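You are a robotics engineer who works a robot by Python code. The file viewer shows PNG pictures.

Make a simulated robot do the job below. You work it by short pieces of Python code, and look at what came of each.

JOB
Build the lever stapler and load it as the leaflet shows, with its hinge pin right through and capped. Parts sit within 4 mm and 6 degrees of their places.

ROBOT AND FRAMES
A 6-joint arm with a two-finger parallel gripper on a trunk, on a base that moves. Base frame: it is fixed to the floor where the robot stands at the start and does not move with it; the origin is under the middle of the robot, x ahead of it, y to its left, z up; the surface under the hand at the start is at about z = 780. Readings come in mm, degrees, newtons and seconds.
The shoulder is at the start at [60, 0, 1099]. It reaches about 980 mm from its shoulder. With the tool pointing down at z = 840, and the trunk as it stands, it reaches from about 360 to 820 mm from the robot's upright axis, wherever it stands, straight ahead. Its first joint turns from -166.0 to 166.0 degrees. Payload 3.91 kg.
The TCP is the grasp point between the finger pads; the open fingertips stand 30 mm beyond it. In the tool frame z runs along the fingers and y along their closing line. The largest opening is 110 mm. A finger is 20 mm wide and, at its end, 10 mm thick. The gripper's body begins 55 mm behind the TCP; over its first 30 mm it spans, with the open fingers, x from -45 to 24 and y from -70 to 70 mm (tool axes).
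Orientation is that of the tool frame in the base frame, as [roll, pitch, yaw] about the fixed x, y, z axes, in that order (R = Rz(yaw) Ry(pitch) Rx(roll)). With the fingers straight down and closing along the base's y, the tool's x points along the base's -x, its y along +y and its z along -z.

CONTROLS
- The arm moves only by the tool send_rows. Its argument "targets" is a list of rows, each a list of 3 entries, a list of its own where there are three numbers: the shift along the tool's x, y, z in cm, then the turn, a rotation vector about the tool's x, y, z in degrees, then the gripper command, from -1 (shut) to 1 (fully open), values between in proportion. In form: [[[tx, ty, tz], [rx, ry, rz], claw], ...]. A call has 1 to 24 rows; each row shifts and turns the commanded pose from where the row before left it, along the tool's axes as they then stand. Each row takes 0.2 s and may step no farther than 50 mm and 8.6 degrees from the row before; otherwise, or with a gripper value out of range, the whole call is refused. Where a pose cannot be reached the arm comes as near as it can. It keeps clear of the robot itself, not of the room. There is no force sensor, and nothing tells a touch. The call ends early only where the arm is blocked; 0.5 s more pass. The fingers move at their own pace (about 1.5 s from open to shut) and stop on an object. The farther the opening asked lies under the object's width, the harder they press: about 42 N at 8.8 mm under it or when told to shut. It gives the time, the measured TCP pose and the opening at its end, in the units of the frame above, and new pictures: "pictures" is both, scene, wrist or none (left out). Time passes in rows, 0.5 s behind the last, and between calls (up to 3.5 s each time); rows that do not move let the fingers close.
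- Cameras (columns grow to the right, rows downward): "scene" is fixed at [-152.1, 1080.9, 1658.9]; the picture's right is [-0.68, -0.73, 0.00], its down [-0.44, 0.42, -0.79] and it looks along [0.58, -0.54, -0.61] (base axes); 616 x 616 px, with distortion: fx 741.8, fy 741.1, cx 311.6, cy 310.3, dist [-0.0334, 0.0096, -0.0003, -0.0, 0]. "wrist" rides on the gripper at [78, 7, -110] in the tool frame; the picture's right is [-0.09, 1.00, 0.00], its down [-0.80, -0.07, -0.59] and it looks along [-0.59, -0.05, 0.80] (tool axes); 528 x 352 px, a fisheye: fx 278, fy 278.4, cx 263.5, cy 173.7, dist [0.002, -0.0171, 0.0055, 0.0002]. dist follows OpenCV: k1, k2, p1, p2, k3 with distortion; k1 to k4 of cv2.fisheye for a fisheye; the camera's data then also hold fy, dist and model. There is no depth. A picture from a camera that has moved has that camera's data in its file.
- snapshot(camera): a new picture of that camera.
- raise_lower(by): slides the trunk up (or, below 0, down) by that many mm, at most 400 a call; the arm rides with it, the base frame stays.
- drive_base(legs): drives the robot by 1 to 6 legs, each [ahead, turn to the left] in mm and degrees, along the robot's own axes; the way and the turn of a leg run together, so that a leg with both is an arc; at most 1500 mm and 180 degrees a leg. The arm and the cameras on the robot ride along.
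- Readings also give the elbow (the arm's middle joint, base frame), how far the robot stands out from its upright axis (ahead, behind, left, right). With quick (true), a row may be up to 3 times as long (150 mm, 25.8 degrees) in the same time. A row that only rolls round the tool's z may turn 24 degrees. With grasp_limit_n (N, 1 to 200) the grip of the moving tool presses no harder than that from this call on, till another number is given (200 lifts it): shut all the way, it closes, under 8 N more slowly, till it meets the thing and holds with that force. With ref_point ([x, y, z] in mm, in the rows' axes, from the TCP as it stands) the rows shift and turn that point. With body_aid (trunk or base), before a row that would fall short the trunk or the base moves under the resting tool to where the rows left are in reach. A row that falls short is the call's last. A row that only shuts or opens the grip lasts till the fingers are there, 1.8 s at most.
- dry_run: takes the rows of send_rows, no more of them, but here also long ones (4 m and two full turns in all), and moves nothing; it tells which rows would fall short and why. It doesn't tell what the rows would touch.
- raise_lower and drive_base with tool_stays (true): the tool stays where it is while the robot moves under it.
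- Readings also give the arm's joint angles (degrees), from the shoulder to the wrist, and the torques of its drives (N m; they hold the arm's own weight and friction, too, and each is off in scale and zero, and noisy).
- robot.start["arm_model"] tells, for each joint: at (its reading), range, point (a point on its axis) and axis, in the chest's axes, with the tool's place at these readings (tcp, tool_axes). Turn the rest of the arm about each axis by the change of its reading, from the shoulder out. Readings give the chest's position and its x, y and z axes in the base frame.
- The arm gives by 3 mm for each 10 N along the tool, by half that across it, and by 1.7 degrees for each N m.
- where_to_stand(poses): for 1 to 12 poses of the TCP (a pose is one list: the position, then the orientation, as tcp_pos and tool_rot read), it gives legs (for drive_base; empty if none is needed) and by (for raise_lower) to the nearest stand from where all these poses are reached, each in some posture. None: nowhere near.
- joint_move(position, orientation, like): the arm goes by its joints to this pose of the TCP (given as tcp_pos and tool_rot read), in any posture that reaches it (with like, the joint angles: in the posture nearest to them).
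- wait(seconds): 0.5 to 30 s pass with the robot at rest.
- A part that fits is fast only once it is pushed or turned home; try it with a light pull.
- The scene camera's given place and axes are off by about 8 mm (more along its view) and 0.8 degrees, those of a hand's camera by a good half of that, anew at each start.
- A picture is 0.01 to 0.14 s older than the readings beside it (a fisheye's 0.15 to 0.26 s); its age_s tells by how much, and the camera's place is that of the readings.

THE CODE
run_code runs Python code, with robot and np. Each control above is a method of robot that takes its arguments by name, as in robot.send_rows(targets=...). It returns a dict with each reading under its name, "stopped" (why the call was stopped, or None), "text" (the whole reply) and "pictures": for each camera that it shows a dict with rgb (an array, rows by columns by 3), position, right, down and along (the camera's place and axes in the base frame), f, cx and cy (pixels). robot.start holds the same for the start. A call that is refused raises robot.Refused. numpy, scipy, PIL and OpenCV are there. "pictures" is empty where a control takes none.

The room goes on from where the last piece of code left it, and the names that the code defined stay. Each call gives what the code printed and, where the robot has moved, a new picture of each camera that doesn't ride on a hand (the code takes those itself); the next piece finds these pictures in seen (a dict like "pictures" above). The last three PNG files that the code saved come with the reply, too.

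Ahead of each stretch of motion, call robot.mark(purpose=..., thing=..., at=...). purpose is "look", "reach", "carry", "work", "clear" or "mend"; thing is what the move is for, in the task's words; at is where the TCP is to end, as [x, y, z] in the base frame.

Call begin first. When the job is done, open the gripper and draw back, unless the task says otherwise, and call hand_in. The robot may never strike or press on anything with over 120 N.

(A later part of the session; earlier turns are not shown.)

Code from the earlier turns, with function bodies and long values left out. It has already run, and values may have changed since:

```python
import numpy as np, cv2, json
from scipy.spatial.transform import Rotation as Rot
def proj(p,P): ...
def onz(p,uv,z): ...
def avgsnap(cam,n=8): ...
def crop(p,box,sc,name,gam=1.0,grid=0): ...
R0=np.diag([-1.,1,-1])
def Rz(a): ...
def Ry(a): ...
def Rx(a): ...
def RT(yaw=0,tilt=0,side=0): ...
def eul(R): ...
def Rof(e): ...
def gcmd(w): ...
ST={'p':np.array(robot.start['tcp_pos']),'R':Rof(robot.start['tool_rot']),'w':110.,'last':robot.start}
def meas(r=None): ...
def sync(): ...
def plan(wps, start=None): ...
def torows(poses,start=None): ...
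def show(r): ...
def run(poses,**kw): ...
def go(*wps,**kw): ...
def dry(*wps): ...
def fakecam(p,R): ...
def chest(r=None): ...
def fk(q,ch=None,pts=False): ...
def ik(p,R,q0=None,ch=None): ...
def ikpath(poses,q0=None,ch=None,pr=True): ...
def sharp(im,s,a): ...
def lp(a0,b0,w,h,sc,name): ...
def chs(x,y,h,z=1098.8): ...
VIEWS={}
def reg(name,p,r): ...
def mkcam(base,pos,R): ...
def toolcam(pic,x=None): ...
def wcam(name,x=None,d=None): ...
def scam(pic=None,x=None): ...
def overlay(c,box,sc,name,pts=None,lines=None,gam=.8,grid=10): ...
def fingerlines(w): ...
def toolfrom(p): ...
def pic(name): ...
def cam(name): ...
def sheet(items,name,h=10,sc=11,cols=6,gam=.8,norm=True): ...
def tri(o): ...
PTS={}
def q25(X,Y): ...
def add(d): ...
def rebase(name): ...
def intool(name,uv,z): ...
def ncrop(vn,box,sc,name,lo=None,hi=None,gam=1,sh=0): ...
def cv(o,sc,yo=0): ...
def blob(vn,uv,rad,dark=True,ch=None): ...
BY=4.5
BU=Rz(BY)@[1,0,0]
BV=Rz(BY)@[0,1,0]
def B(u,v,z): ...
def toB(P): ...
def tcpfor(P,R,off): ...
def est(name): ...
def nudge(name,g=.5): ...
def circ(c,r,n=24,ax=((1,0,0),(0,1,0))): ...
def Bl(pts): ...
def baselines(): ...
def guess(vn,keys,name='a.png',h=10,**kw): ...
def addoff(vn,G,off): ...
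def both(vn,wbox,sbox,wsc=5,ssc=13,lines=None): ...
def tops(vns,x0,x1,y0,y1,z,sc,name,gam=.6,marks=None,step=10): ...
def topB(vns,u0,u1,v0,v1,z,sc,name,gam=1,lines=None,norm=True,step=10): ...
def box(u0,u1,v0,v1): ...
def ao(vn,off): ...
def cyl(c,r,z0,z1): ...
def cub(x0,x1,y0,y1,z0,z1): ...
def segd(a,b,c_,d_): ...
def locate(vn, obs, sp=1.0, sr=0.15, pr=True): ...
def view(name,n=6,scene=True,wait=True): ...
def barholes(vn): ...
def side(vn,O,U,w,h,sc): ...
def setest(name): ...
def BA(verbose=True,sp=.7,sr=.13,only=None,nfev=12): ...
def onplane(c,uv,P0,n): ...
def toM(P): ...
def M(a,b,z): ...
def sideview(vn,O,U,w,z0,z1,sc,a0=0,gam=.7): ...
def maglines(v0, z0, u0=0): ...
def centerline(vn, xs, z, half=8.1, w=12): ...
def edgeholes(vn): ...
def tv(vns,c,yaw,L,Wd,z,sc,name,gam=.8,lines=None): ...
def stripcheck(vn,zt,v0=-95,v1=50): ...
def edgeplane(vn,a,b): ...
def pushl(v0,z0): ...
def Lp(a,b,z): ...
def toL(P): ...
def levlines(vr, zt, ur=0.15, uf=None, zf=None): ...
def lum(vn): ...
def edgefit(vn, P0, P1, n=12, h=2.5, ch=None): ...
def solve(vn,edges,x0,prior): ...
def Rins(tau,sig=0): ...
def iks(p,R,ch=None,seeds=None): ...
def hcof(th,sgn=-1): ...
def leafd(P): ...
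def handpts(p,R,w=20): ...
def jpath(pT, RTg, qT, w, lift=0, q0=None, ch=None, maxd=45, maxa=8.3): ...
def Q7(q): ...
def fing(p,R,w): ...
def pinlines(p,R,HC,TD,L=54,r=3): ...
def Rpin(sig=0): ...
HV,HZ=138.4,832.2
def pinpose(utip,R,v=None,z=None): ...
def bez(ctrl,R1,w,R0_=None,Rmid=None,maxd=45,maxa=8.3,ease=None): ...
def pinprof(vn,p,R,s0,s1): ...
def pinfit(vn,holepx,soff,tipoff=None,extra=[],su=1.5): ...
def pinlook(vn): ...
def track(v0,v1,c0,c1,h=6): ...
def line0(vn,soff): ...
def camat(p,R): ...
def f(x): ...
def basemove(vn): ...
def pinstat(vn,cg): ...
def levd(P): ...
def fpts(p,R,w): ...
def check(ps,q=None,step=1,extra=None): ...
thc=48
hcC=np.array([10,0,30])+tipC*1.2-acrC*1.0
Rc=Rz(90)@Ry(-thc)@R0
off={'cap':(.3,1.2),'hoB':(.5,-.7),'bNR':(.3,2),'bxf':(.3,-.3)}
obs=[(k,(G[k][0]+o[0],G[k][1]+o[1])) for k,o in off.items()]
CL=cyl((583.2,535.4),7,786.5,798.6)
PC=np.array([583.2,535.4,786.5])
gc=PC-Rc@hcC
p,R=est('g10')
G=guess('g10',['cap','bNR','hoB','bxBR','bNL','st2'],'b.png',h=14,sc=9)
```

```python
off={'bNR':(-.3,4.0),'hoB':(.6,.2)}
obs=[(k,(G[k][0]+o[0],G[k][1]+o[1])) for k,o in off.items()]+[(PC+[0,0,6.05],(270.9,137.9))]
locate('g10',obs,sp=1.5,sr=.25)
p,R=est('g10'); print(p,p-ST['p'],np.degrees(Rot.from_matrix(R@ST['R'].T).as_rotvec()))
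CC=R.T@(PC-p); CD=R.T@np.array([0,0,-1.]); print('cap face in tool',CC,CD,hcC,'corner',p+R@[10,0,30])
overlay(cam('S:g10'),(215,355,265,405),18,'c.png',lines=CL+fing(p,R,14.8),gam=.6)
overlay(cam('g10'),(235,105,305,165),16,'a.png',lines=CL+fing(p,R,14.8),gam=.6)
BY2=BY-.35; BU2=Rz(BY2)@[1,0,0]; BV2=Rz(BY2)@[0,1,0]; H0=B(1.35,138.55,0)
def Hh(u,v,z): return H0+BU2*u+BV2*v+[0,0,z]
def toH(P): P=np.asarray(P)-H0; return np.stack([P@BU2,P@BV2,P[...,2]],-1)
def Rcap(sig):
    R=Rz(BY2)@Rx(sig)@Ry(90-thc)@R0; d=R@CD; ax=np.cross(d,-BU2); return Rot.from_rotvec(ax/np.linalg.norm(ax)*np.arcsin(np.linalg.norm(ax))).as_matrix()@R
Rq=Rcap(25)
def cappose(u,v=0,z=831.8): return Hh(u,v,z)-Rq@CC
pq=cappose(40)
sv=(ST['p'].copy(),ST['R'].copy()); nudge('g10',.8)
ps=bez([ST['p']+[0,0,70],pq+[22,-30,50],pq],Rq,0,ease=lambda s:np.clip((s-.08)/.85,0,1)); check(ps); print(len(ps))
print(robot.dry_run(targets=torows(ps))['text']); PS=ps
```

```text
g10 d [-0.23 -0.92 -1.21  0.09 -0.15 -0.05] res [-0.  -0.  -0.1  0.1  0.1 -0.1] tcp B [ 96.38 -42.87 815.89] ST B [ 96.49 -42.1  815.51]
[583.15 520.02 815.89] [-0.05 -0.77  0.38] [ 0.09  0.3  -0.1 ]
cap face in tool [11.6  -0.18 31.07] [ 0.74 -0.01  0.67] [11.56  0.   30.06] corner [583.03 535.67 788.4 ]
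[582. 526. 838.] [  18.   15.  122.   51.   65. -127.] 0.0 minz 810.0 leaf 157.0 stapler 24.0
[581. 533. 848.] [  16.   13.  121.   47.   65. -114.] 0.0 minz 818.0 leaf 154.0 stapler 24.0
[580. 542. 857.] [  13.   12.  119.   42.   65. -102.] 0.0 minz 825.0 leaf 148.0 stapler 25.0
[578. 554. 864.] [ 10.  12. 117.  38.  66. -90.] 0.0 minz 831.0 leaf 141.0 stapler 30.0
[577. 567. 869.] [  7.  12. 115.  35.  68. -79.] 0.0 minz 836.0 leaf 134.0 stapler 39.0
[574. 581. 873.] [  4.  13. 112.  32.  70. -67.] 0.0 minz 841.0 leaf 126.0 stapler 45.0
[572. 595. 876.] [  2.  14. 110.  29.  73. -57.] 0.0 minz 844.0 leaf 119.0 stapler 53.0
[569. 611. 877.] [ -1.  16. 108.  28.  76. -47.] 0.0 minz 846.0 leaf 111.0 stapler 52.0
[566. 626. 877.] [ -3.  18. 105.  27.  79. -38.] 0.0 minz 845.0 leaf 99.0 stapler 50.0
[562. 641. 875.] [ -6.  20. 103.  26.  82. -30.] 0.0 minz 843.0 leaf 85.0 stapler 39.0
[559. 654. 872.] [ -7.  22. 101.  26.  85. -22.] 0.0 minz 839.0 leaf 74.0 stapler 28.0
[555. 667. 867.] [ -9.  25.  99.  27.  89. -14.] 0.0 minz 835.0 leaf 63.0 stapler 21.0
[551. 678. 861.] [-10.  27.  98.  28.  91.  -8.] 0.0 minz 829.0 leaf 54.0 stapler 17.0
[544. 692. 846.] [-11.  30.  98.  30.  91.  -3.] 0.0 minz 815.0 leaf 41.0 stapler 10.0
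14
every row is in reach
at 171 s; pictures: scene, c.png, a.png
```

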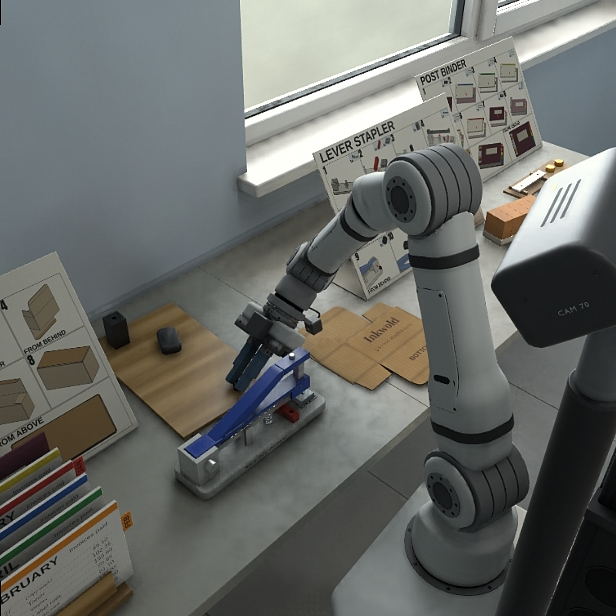

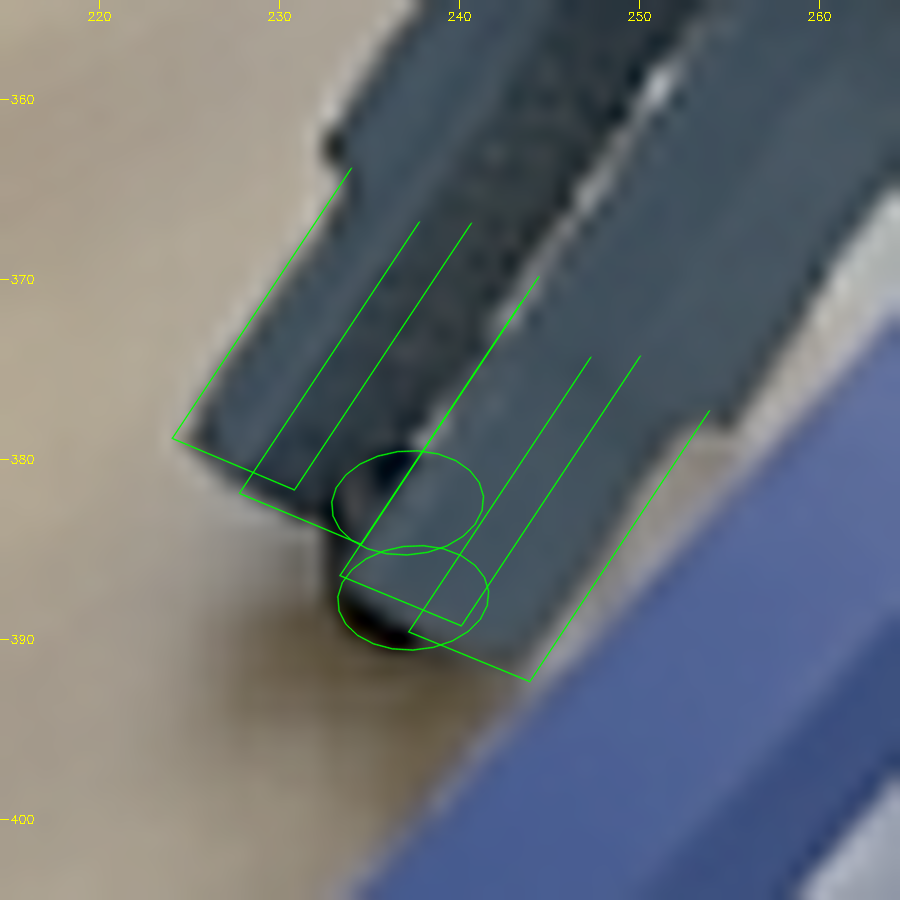

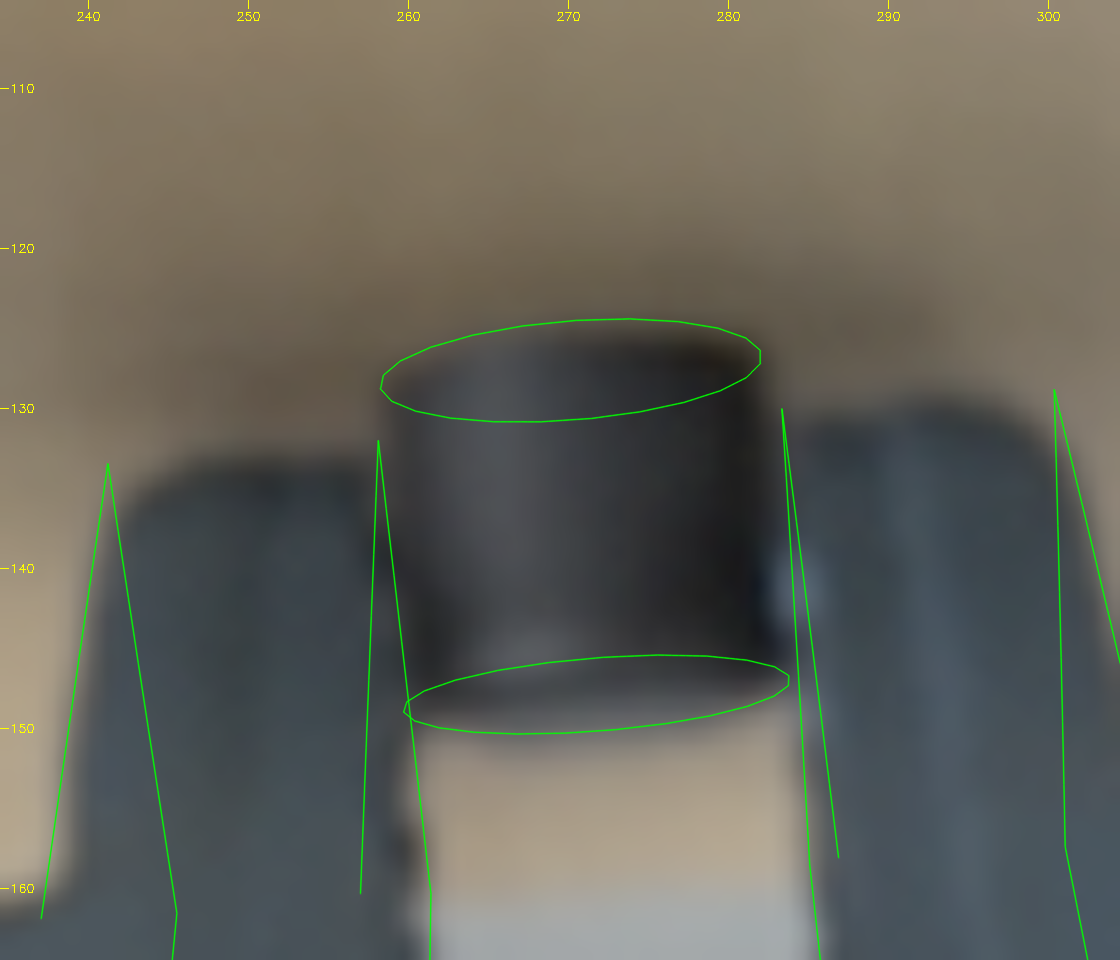

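```python
robot.mark(purpose='carry',thing='cap',at=[float(x) for x in cappose(22)])
a,b=PS[-2],PS[-1]
run(PS[:-1]+[(a[0]+(b[0]-a[0])*.6,b[1],0),b])
view('w55')
p,R=est('w55'); print('cap face',toH(p+R@CC))
crop(pic('w55'),(0,0,528,352),2.5,'a.png',.8,20)
def caplines(p,R):
    a=np.cross(CD,[0,1,0]); a/=np.linalg.norm(a); b=np.cross(CD,a)
    return [p+circ(CC-CD*s,7,ax=(a,b))@R.T for s in(0,12.1)]
def hblk(): return [[Hh(u,v,847.2) for u,v in[(-21.6,-19.9),(-21.6,19.8),(21.6,19.8),(21.6,-19.9),(13.4,-19.9),(13.4,14),(-13.4,14),(-13.4,-19.9),(-21.6,-19.9)]],[Hh(21.6,-19.9,847.2),Hh(21.6,-19.9,796.5),Hh(21.6,19.8,796.5),Hh(21.6,19.8,847.2)]]+[circ(Hh(u,0,831.8),r,ax=(BV2,(0,0,1))) for u,r in((21.6,3),(30.5,3),(-21.6,8),(-31.6,8))]
overlay(cam('w55'),(215,15,335,165),8,'b.png',lines=hblk()+caplines(p,R),gam=.7)
overlay(cam('S:w55'),(160,410,230,480),15,'c.png',lines=hblk()+caplines(p,R)+fing(p,R,14.8),gam=.6)
```

```text
t 174.8 tcp [542.5, 693.5, 847.5] rot [148.0, -37.3, -155.3] w 13.8 stop None | err [-1.35  1.51  1.76] [-0.06 -0.11  0.09]
  q [-11.5, 29.5, 0.0, 97.9, 29.5, 91.6, -2.7] tq [1.18, -19.72, -2.31, -6.99, 0.39, 0.97, 0.07]
w55 tcp [542.24 692.29 847.61] rot [ 147.98  -37.57 -155.24] err [-1.61  0.3   1.86] [-0.16  0.14  0.14]
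cap face [ 38.61   0.75 833.65]
at 175 s; pictures: scene, a.png, b.png, c.png
```

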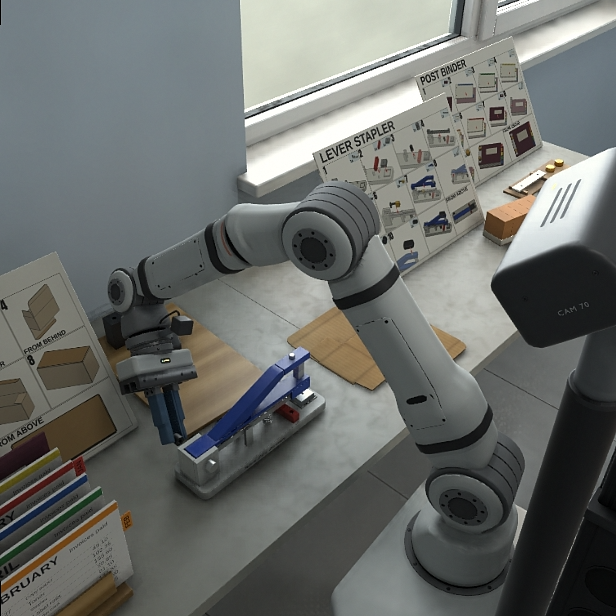

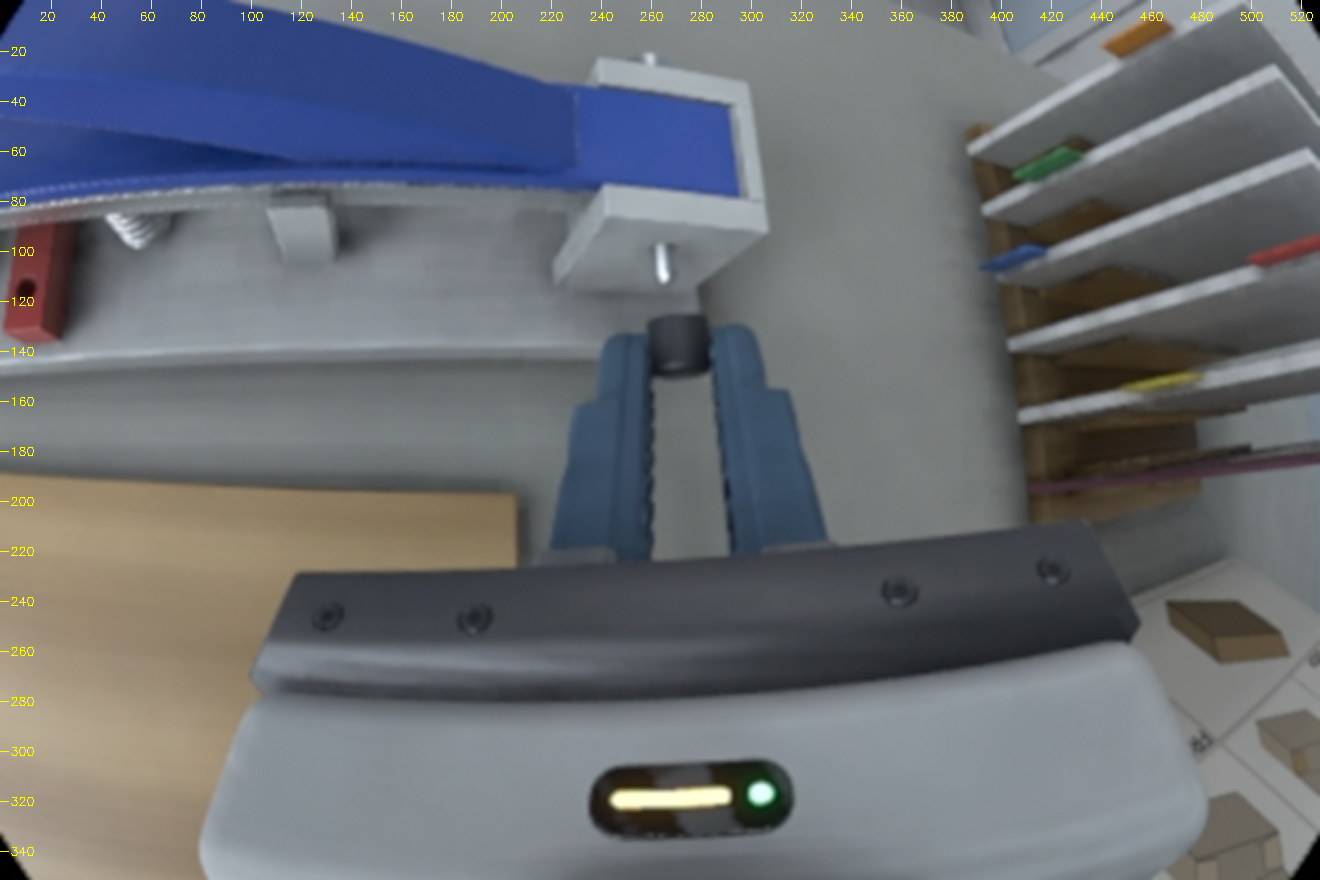

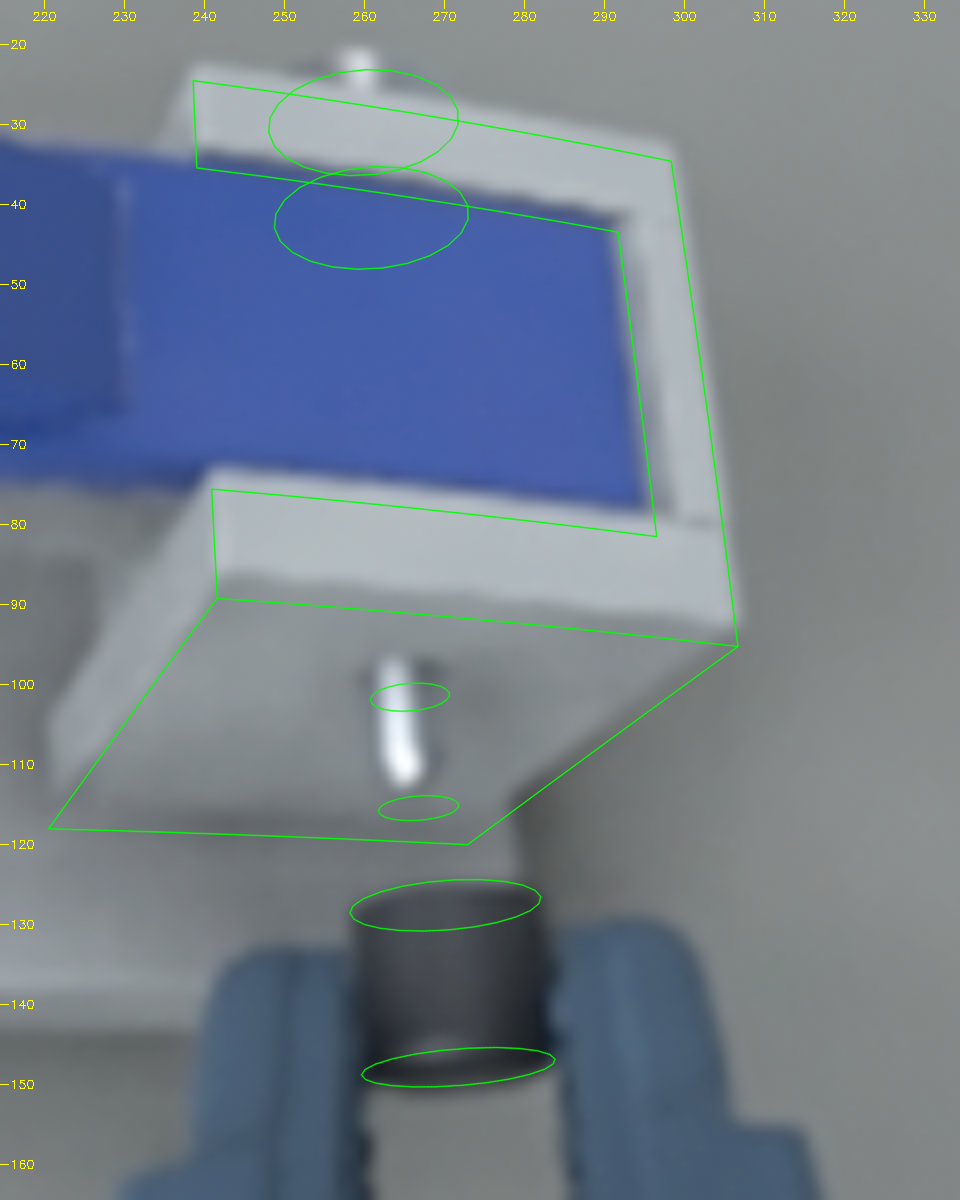

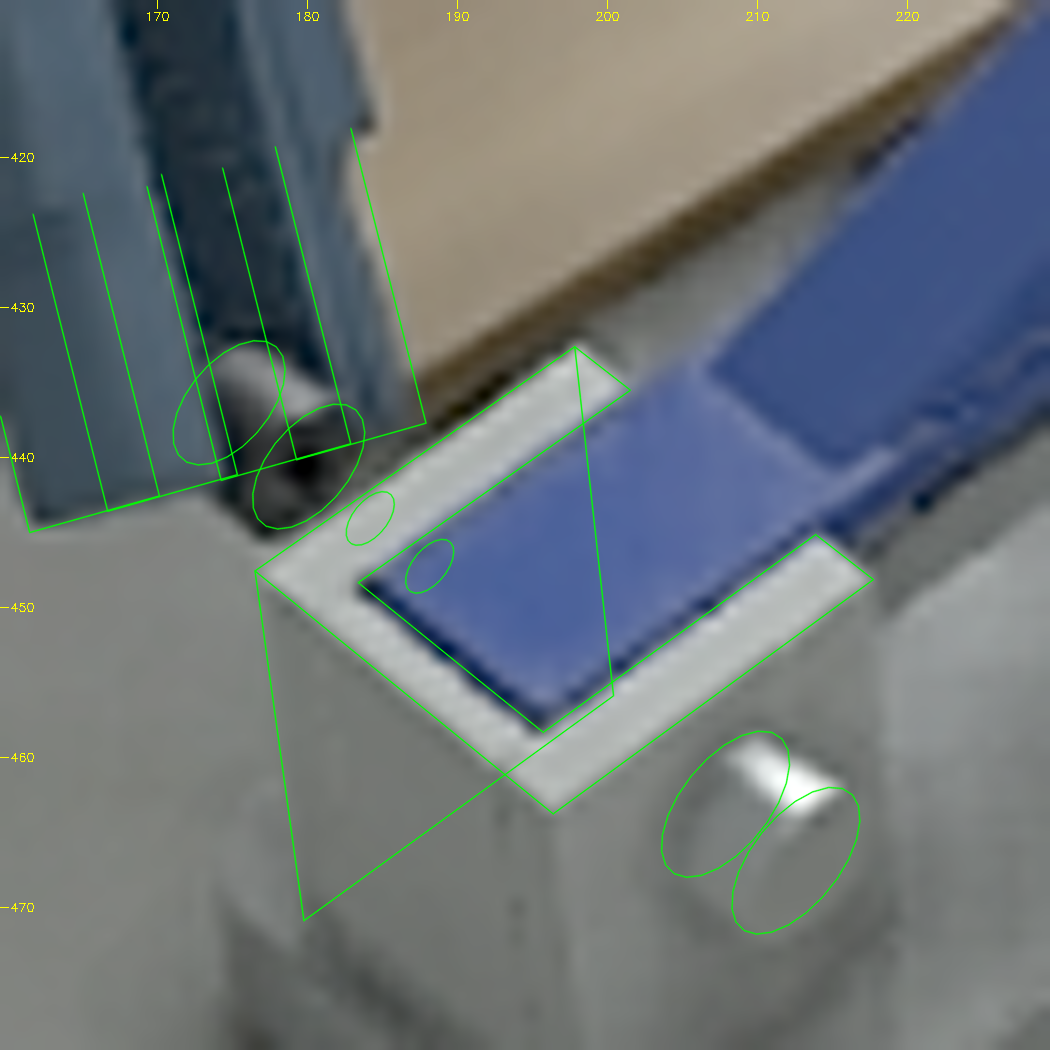

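```python
PTS.update({'kNF':Hh(-21.6,-19.9,847.2),'kNR':Hh(-21.6,19.8,847.2),'kFR':Hh(21.6,19.8,847.2),'kFF':Hh(21.6,-19.9,847.2),'kFFi':Hh(13.4,-19.9,847.2),'st2b':PTS['st2']+BU*.3})
O55={'kNF':(238.3,22.6),'kNR':(298.5,32.2),'kFR':(307.3,92.7),'kFF':(241.6,86.2),'kFFi':(240.7,72.7),'bNL':(206.3,197.2),'st2b':(10.5,115.5)}
sheet([('w55',k,uv) for k,uv in O55.items()],'a.png',h=8,sc=14,cols=4)
ncrop('w55',(250,88,290,155),16,'b.png',gam=1,sh=.6)
ncrop('S:w55',(166,425,192,451),36,'c.png',gam=.6,sh=.3)
print(np.round(lum('w55').mean(2)[94:116,256:275]).astype(int))
```

```text
[[114 114 114 114 113 111 111 111 112 111 112 113 112 113 113 115 115 114 114]
 [114 114 114 113 111 109 109 109 111 111 111 111 111 111 111 112 110 110 110]
 [112 113 113 112 110 106 108 113 115 111 106 102 103 104 106 107 105 103 104]
 [111 111 110 109 105 103 114 130 132 118  97  86  83  88  96  99 100  99  99]
 [109 108 107 102  96  98 124 153 159 134  98  74  69  74  83  90  94  96  97]
 [107 106 102  95  86  93 130 169 178 148 104  75  68  73  80  88  92  94  94]
 [106 105 101  93  86  92 131 177 190 160 113  81  73  77  84  90  92  91  91]
 [106 105 103  98  91  95 133 184 201 173 124  89  79  82  86  89  89  89  89]
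 [106 105 103 100  95  97 134 189 211 186 134  96  83  84  88  89  89  89  88]
 [105 105 104 101  97  98 136 194 220 197 144 101  86  86  89  90  89  89  88]
 [105 105 104 103  98 100 138 199 229 210 153 106  88  87  90  92  92  91  91]
 [107 107 105 104 100 101 138 202 234 220 162 111  90  88  91  93  93  93  93]
 [107 106 105 104 101 102 136 202 237 226 168 114  91  88  92  95  95  94  94]
 [107 106 104 104 102 101 134 199 239 233 178 119  91  86  90  95  96  96  95]
 [105 106 105 105 103 102 132 198 243 243 198 132  91  82  86  93  97  98  98]
 [106 105 106 106 103 101 127 191 243 251 224 152  95  79  84  93  97  99  98]
 [105 105 105 106 103 100 116 168 230 251 235 163  98  80  86  94  99  99  99]
 [103 103 103 104 102  98 103 140 199 236 213 148  93  82  90  97  99  99  99]
 [100 100 101 101 100  96  96 117 160 186 160 112  86  87  94  98  98  99  99]
 [ 97  97  98  99  98  95  94  98 115 124 107  89  86  92  97  98  98  99  99]
 [ 95  95  95  96  96  94  92  89  90  91  88  86  89  93  97  97  97  98  98]
 [ 91  92  91  92  92  92  90  88  86  86  86  87  89  92  95  94  94  94  95]]
at 175 s; pictures: a.png, b.png, c.png
```

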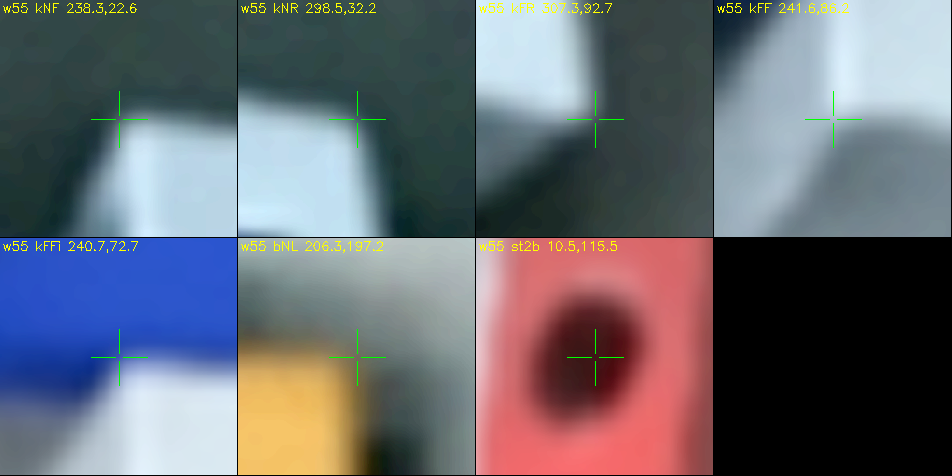

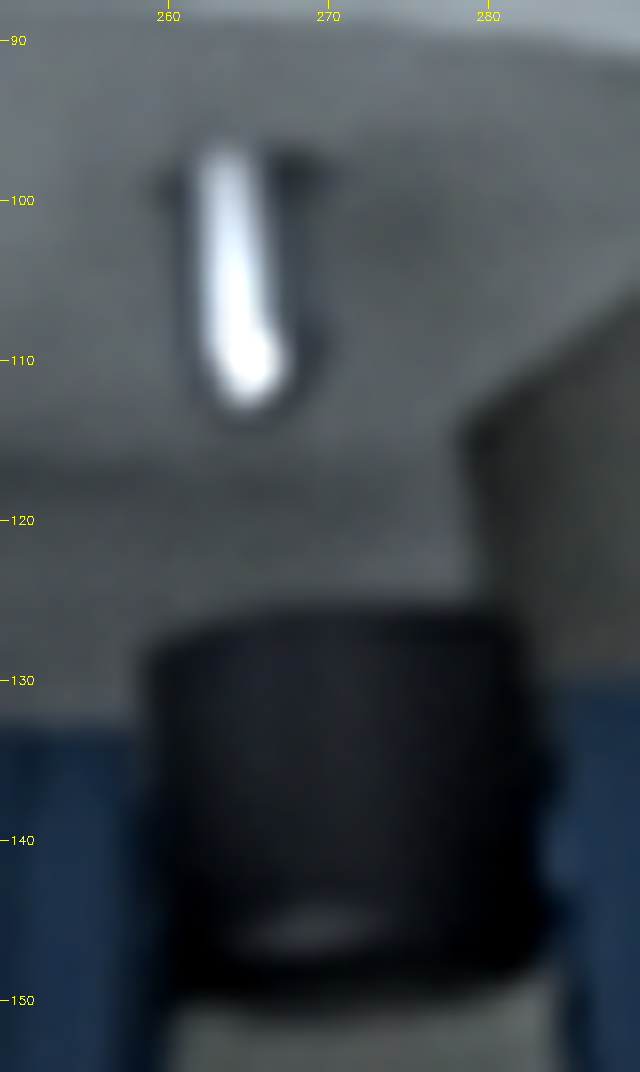

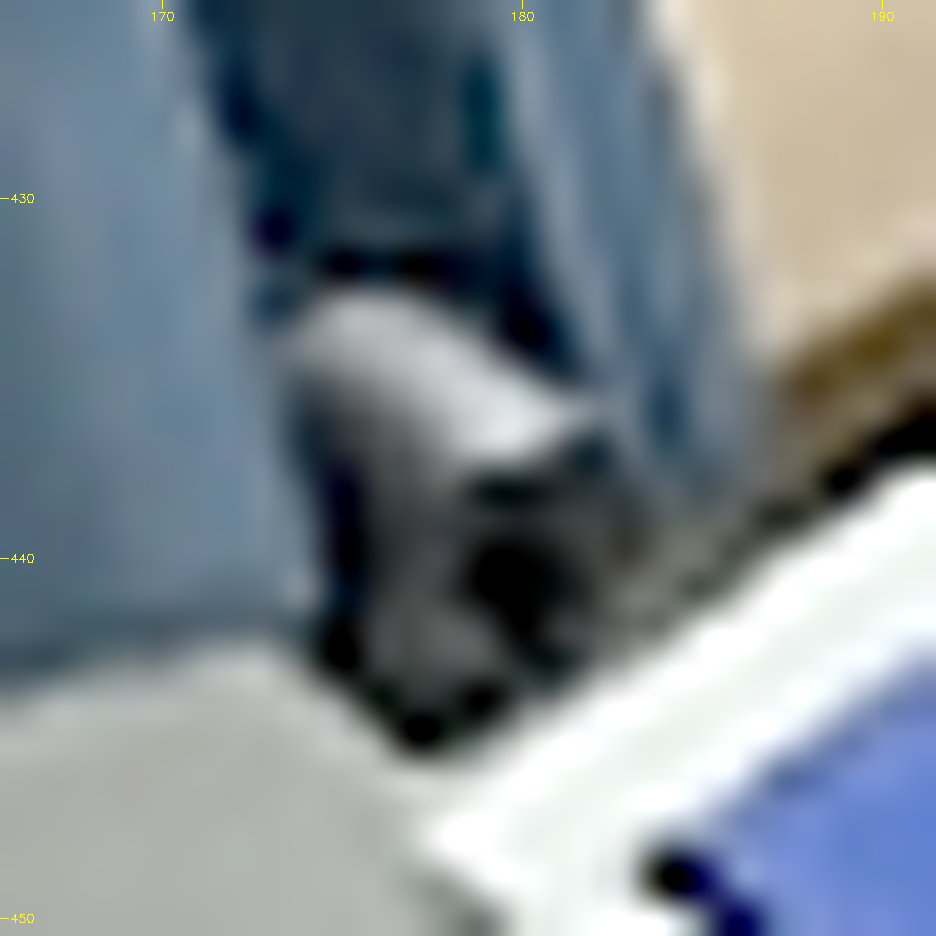

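```python
O55['st2b']=(10.0,115.4); O55['bNL']=(206.3,196.6)
locate('w55',list(O55.items()),sp=1.5,sr=.25)
p,R=est('w55'); print('cap face',toH(p+R@CC),'dir',toH(H0+R@CD))
c=cam('w55')
print('hole',toH(onplane(c,(264.6,98.4),Hh(21.6,0,0),BU2)))
for z in(831.3,831.8,832.3): print('pin',toH(onz(c,[(264.7,101),(265.1,106),(265.3,113.6)],z)).round(2).tolist())
sc=cam('S:w55'); print(proj(sc,p+R@CC))
overlay(sc,(166,425,192,451),36,'c.png',lines=hblk()+caplines(p,R),gam=.55)
overlay(c,(215,15,335,165),8,'b.png',lines=hblk()+caplines(p,R),gam=.7)
```

```text
w55 d [ 1.77  0.05 -0.16 -0.24 -0.    0.06] res [ 0.6 -0.4 -0.   0.1 -0.5 -0.2  0.2  0.   0.4  0.  -0.9  0.1  0.2  0.5] tcp B [ 71.1  132.42 847.44] ST B [ 70.7  131.65 845.74]
cap face [ 40.37   0.58 833.47] dir [-1. -0.  0.]
hole [[ 21.6   -1.12 832.43]]
pin [[22.84, -0.71, 831.3], [26.09, -0.69, 831.3], [30.97, -0.94, 831.3]]
pin [[23.04, -0.91, 831.8], [26.28, -0.9, 831.8], [31.15, -1.15, 831.8]]
pin [[23.25, -1.12, 832.3], [26.48, -1.11, 832.3], [31.32, -1.35, 832.3]]
[[179.42 440.  ]]
at 175 s; pictures: c.png, b.png
```

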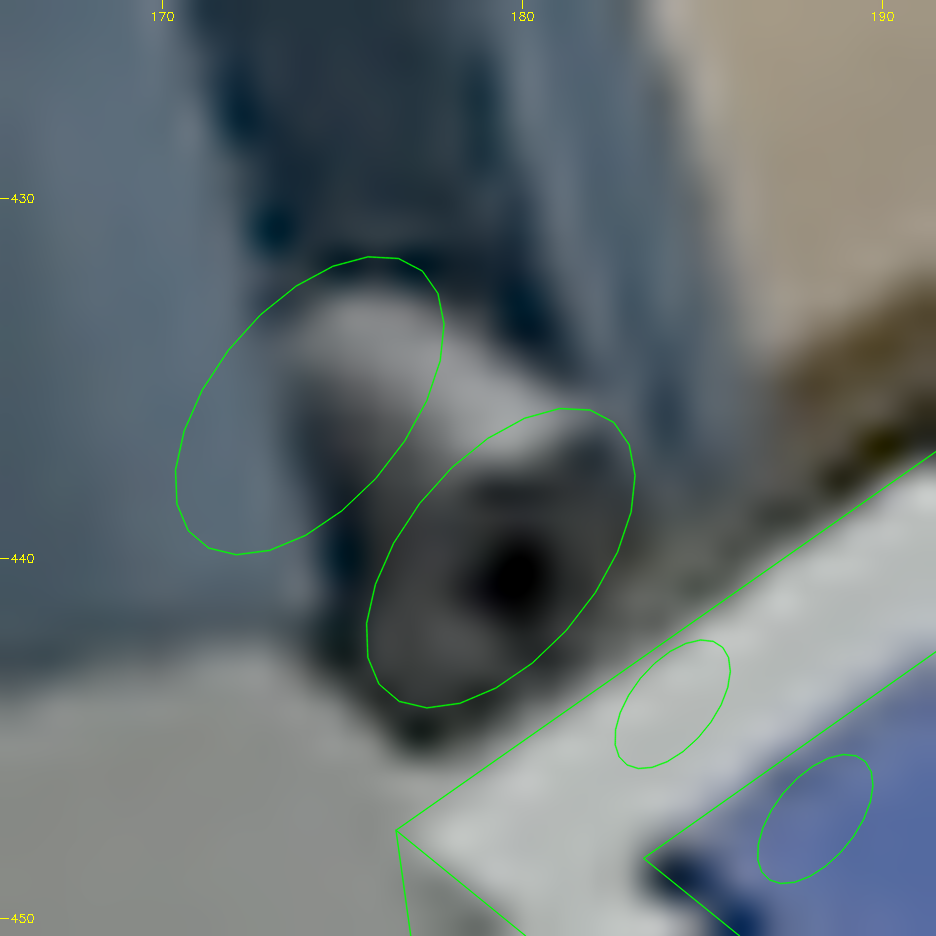

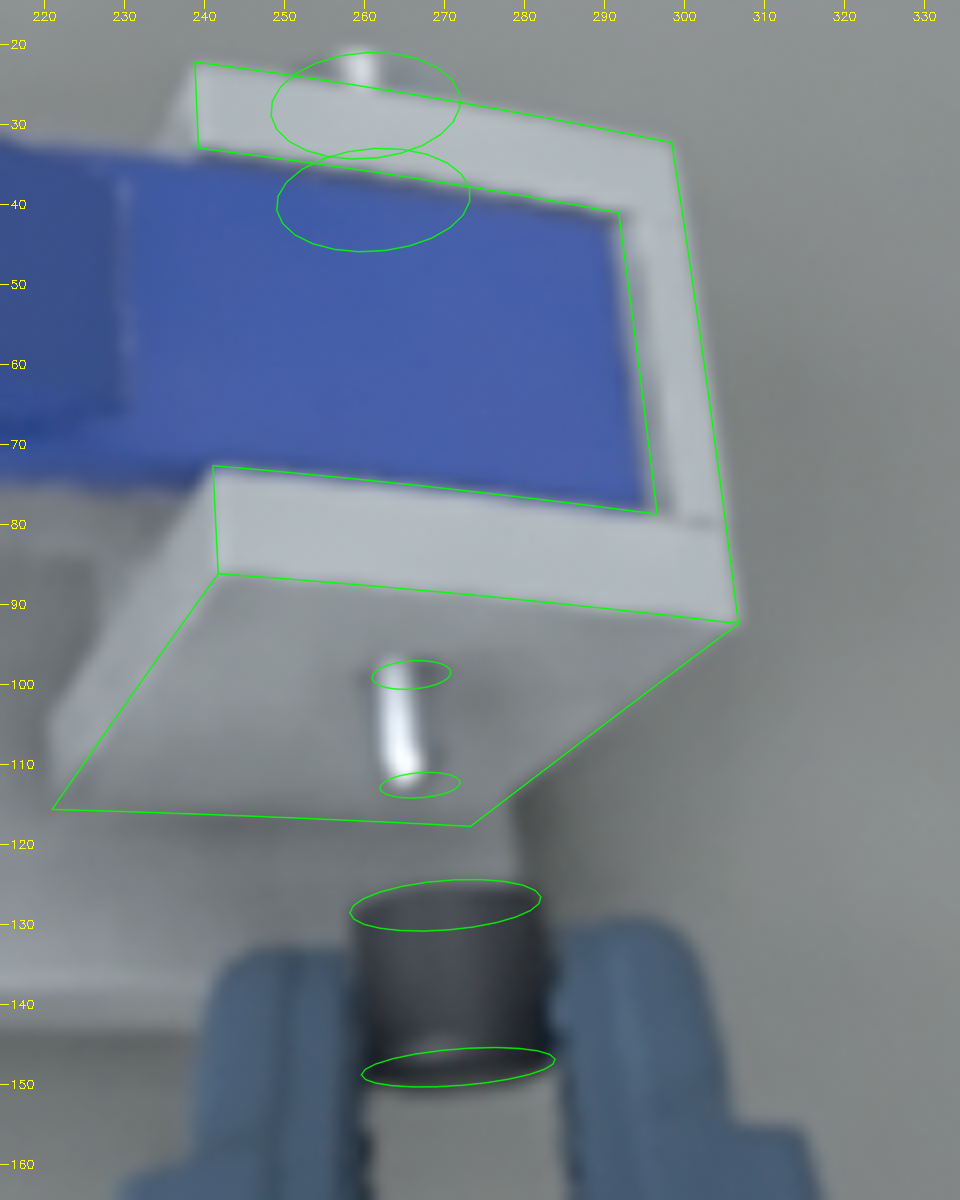

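```python
ray=CC-toolcam(pic('w55'))['position']; ray/=np.linalg.norm(ray); CC=CC+1.1*ray
nudge('w55',1); print(toH(ST['p']+ST['R']@CC))
robot.mark(purpose='work',thing='cap',at=[float(x) for x in cappose(22,-1)])
go((cappose(36,-1),Rq,None,5),(cappose(33.3,-1),Rq,None,3))
def caplook(vn):
    view(vn); c=cam(vn); ks=['kNF','kNR','kFR','kFF','kFFi','bNL','st2b']; obs=[]
    g0=lum('w55').mean(2); g1=lum(vn).mean(2)
    for k in ks:
        uv0=np.array(O55[k]); uv=proj(c,PTS[k])[0]+(uv0-proj(wcam('w55',None,np.zeros(6)),PTS[k])[0])
        t=track('w55',vn,uv0,uv,5)
        if np.linalg.norm(t-uv)<6: obs.append((k,t))
    locate(vn,obs,sp=1.5,sr=.25); p,R=est(vn); print('cap face',toH(p+R@CC),'chain',toH(ST['p']+ST['R']@CC))
    overlay(cam(vn),(235,15,315,160),8,'b.png',lines=hblk()[:2]+[circ(Hh(-31.6,-.5,831.8),8,ax=(BV2,(0,0,1)))],gam=.7)
    overlay(cam('S:'+vn),(166,425,222,475),20,'c.png',lines=hblk()[:1]+caplines(p,R),gam=.55)
    ncrop(vn,(250,98,292,155),18,'a.png',gam=.8,sh=.6)
    print('head px',track('S:w53','S:'+vn,np.array([211.5,462.]),np.array([211.5,462.]),4)-[211.5,462],'block px',track('S:w53','S:'+vn,np.array([197,461.]),np.array([197,461.]),5)-[197,461])
caplook('w56')
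```

```text
[ 40.09   1.   832.49]
t 176.0 tcp [534.7, 691.2, 845.5] rot [147.6, -37.2, -155.3] w 13.8 stop None | err [-2.85  1.1  -1.22] [ 0.27 -0.07 -0.15]
  q [-11.3, 28.5, 0.0, 99.9, 29.9, 90.7, -3.4] tq [0.32, -19.11, -2.33, -7.41, 0.24, 1.02, 0.16]
w56 tcp [535.   688.56 846.24] rot [ 147.54  -37.37 -155.29] err [-2.56 -1.54 -0.48] [ 0.24  0.1  -0.17]
w56 d [ 1.79  0.42  0.35 -0.25  0.09  0.03] res [ 0.9 -0.5 -0.3  0.  -0.3  0.4 -0.  -0.5  0.5 -0.1 -1.3  0.   0.4  0.8] tcp B [ 63.52 130.52 846.27] ST B [ 64.27 130.26 846.72]
cap face [ 32.54  -0.66 831.41] chain [ 33.3  -1.  831.8]
head px [0.09 0.06] block px [ 0.   -0.01]
at 177 s; pictures: scene, b.png, c.png, a.png
```

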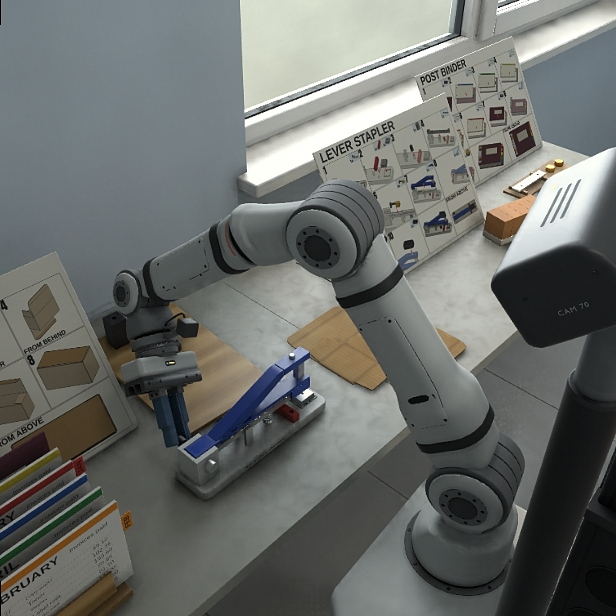

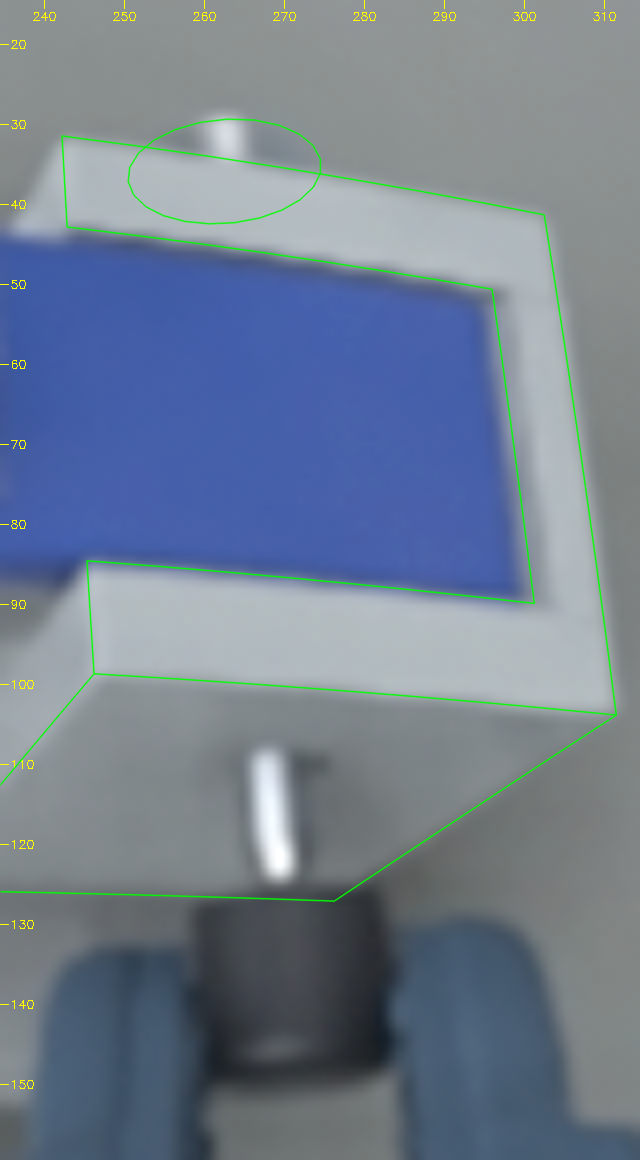

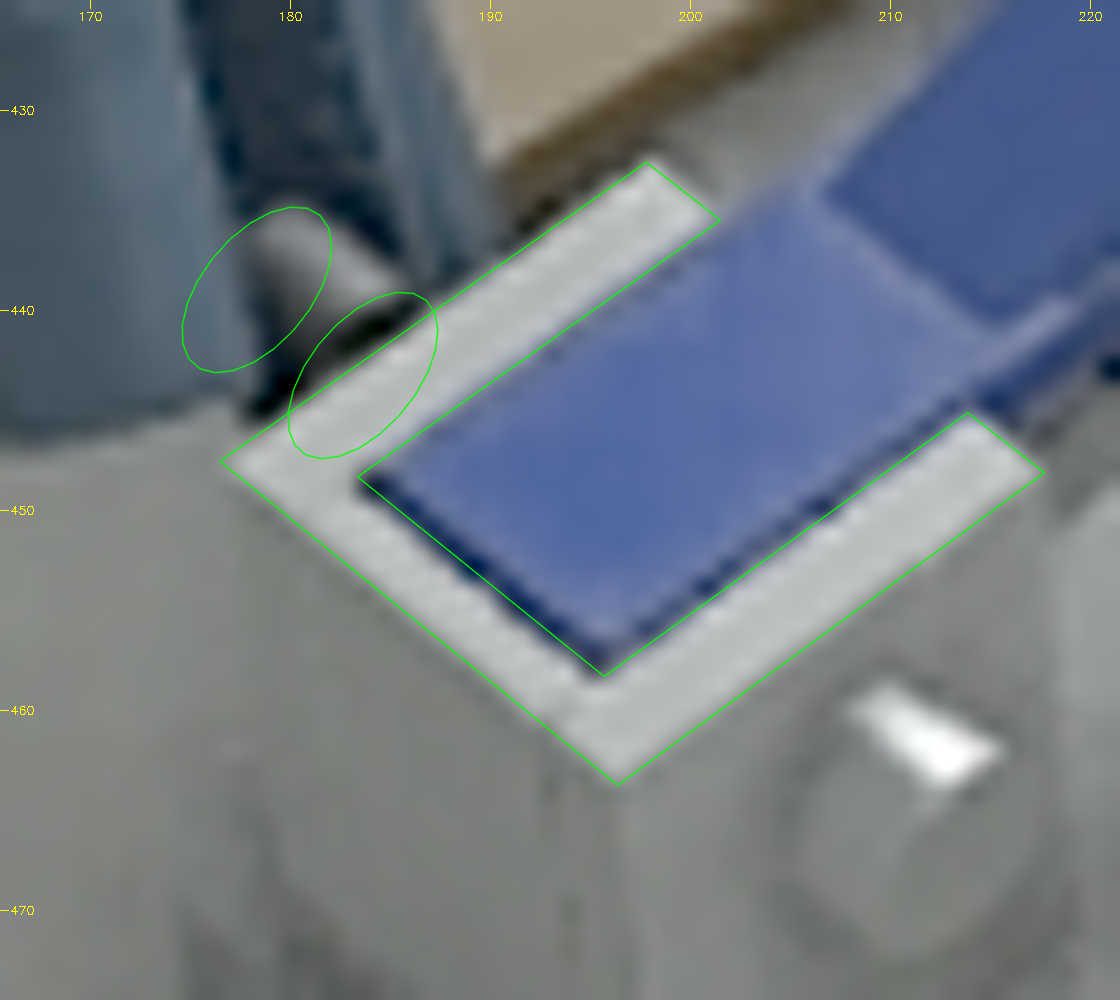

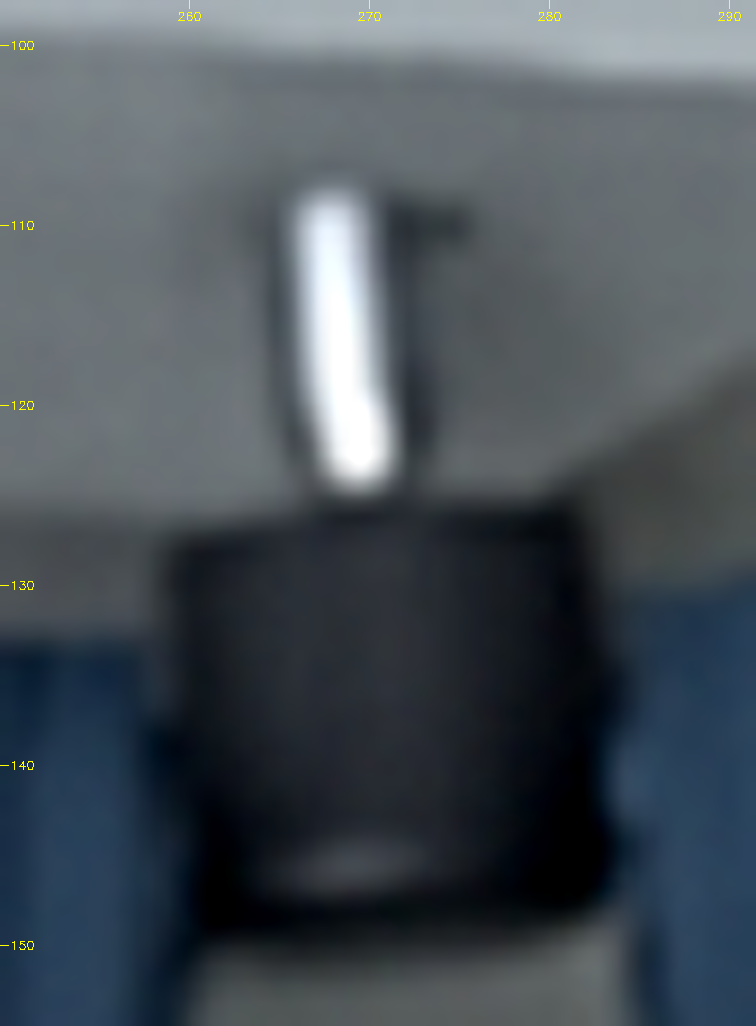

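```python
go((cappose(31.5,-1.4,832.3),Rq,None,2),(cappose(27.5,-1.4,832.3),Rq,None,1.4))
caplook('w57')
```

```text
t 177.8 tcp [530.0, 690.6, 846.2] rot [147.6, -37.2, -155.3] w 13.8 stop None | err [-1.8   1.32 -1.02] [ 0.27 -0.07 -0.15]
  q [-11.5, 28.0, 0.0, 100.7, 30.0, 90.3, -3.5] tq [0.38, -19.27, -2.26, -6.98, 0.34, 0.94, 0.18]
w57 tcp [530.43 689.33 845.88] rot [ 147.49  -37.3  -155.3 ] err [-1.37  0.05 -1.33] [ 0.31  0.06 -0.22]
w57 d [ 1.86  0.15 -0.11 -0.29  0.09  0.1 ] res [ 0.2 -0.5 -0.1 -0.1 -0.4  0.2  0.4 -0.1  0.5  0.  -1.   0.   0.3  0.5] tcp B [ 58.82 130.76 845.98] ST B [ 58.47 129.89 847.22]
cap face [ 27.83  -0.49 831.11] chain [ 27.5  -1.4 832.3]
head px [0.11 0.09] block px [ 0.01 -0.  ]
at 178 s; pictures: scene, b.png, c.png, a.png
```

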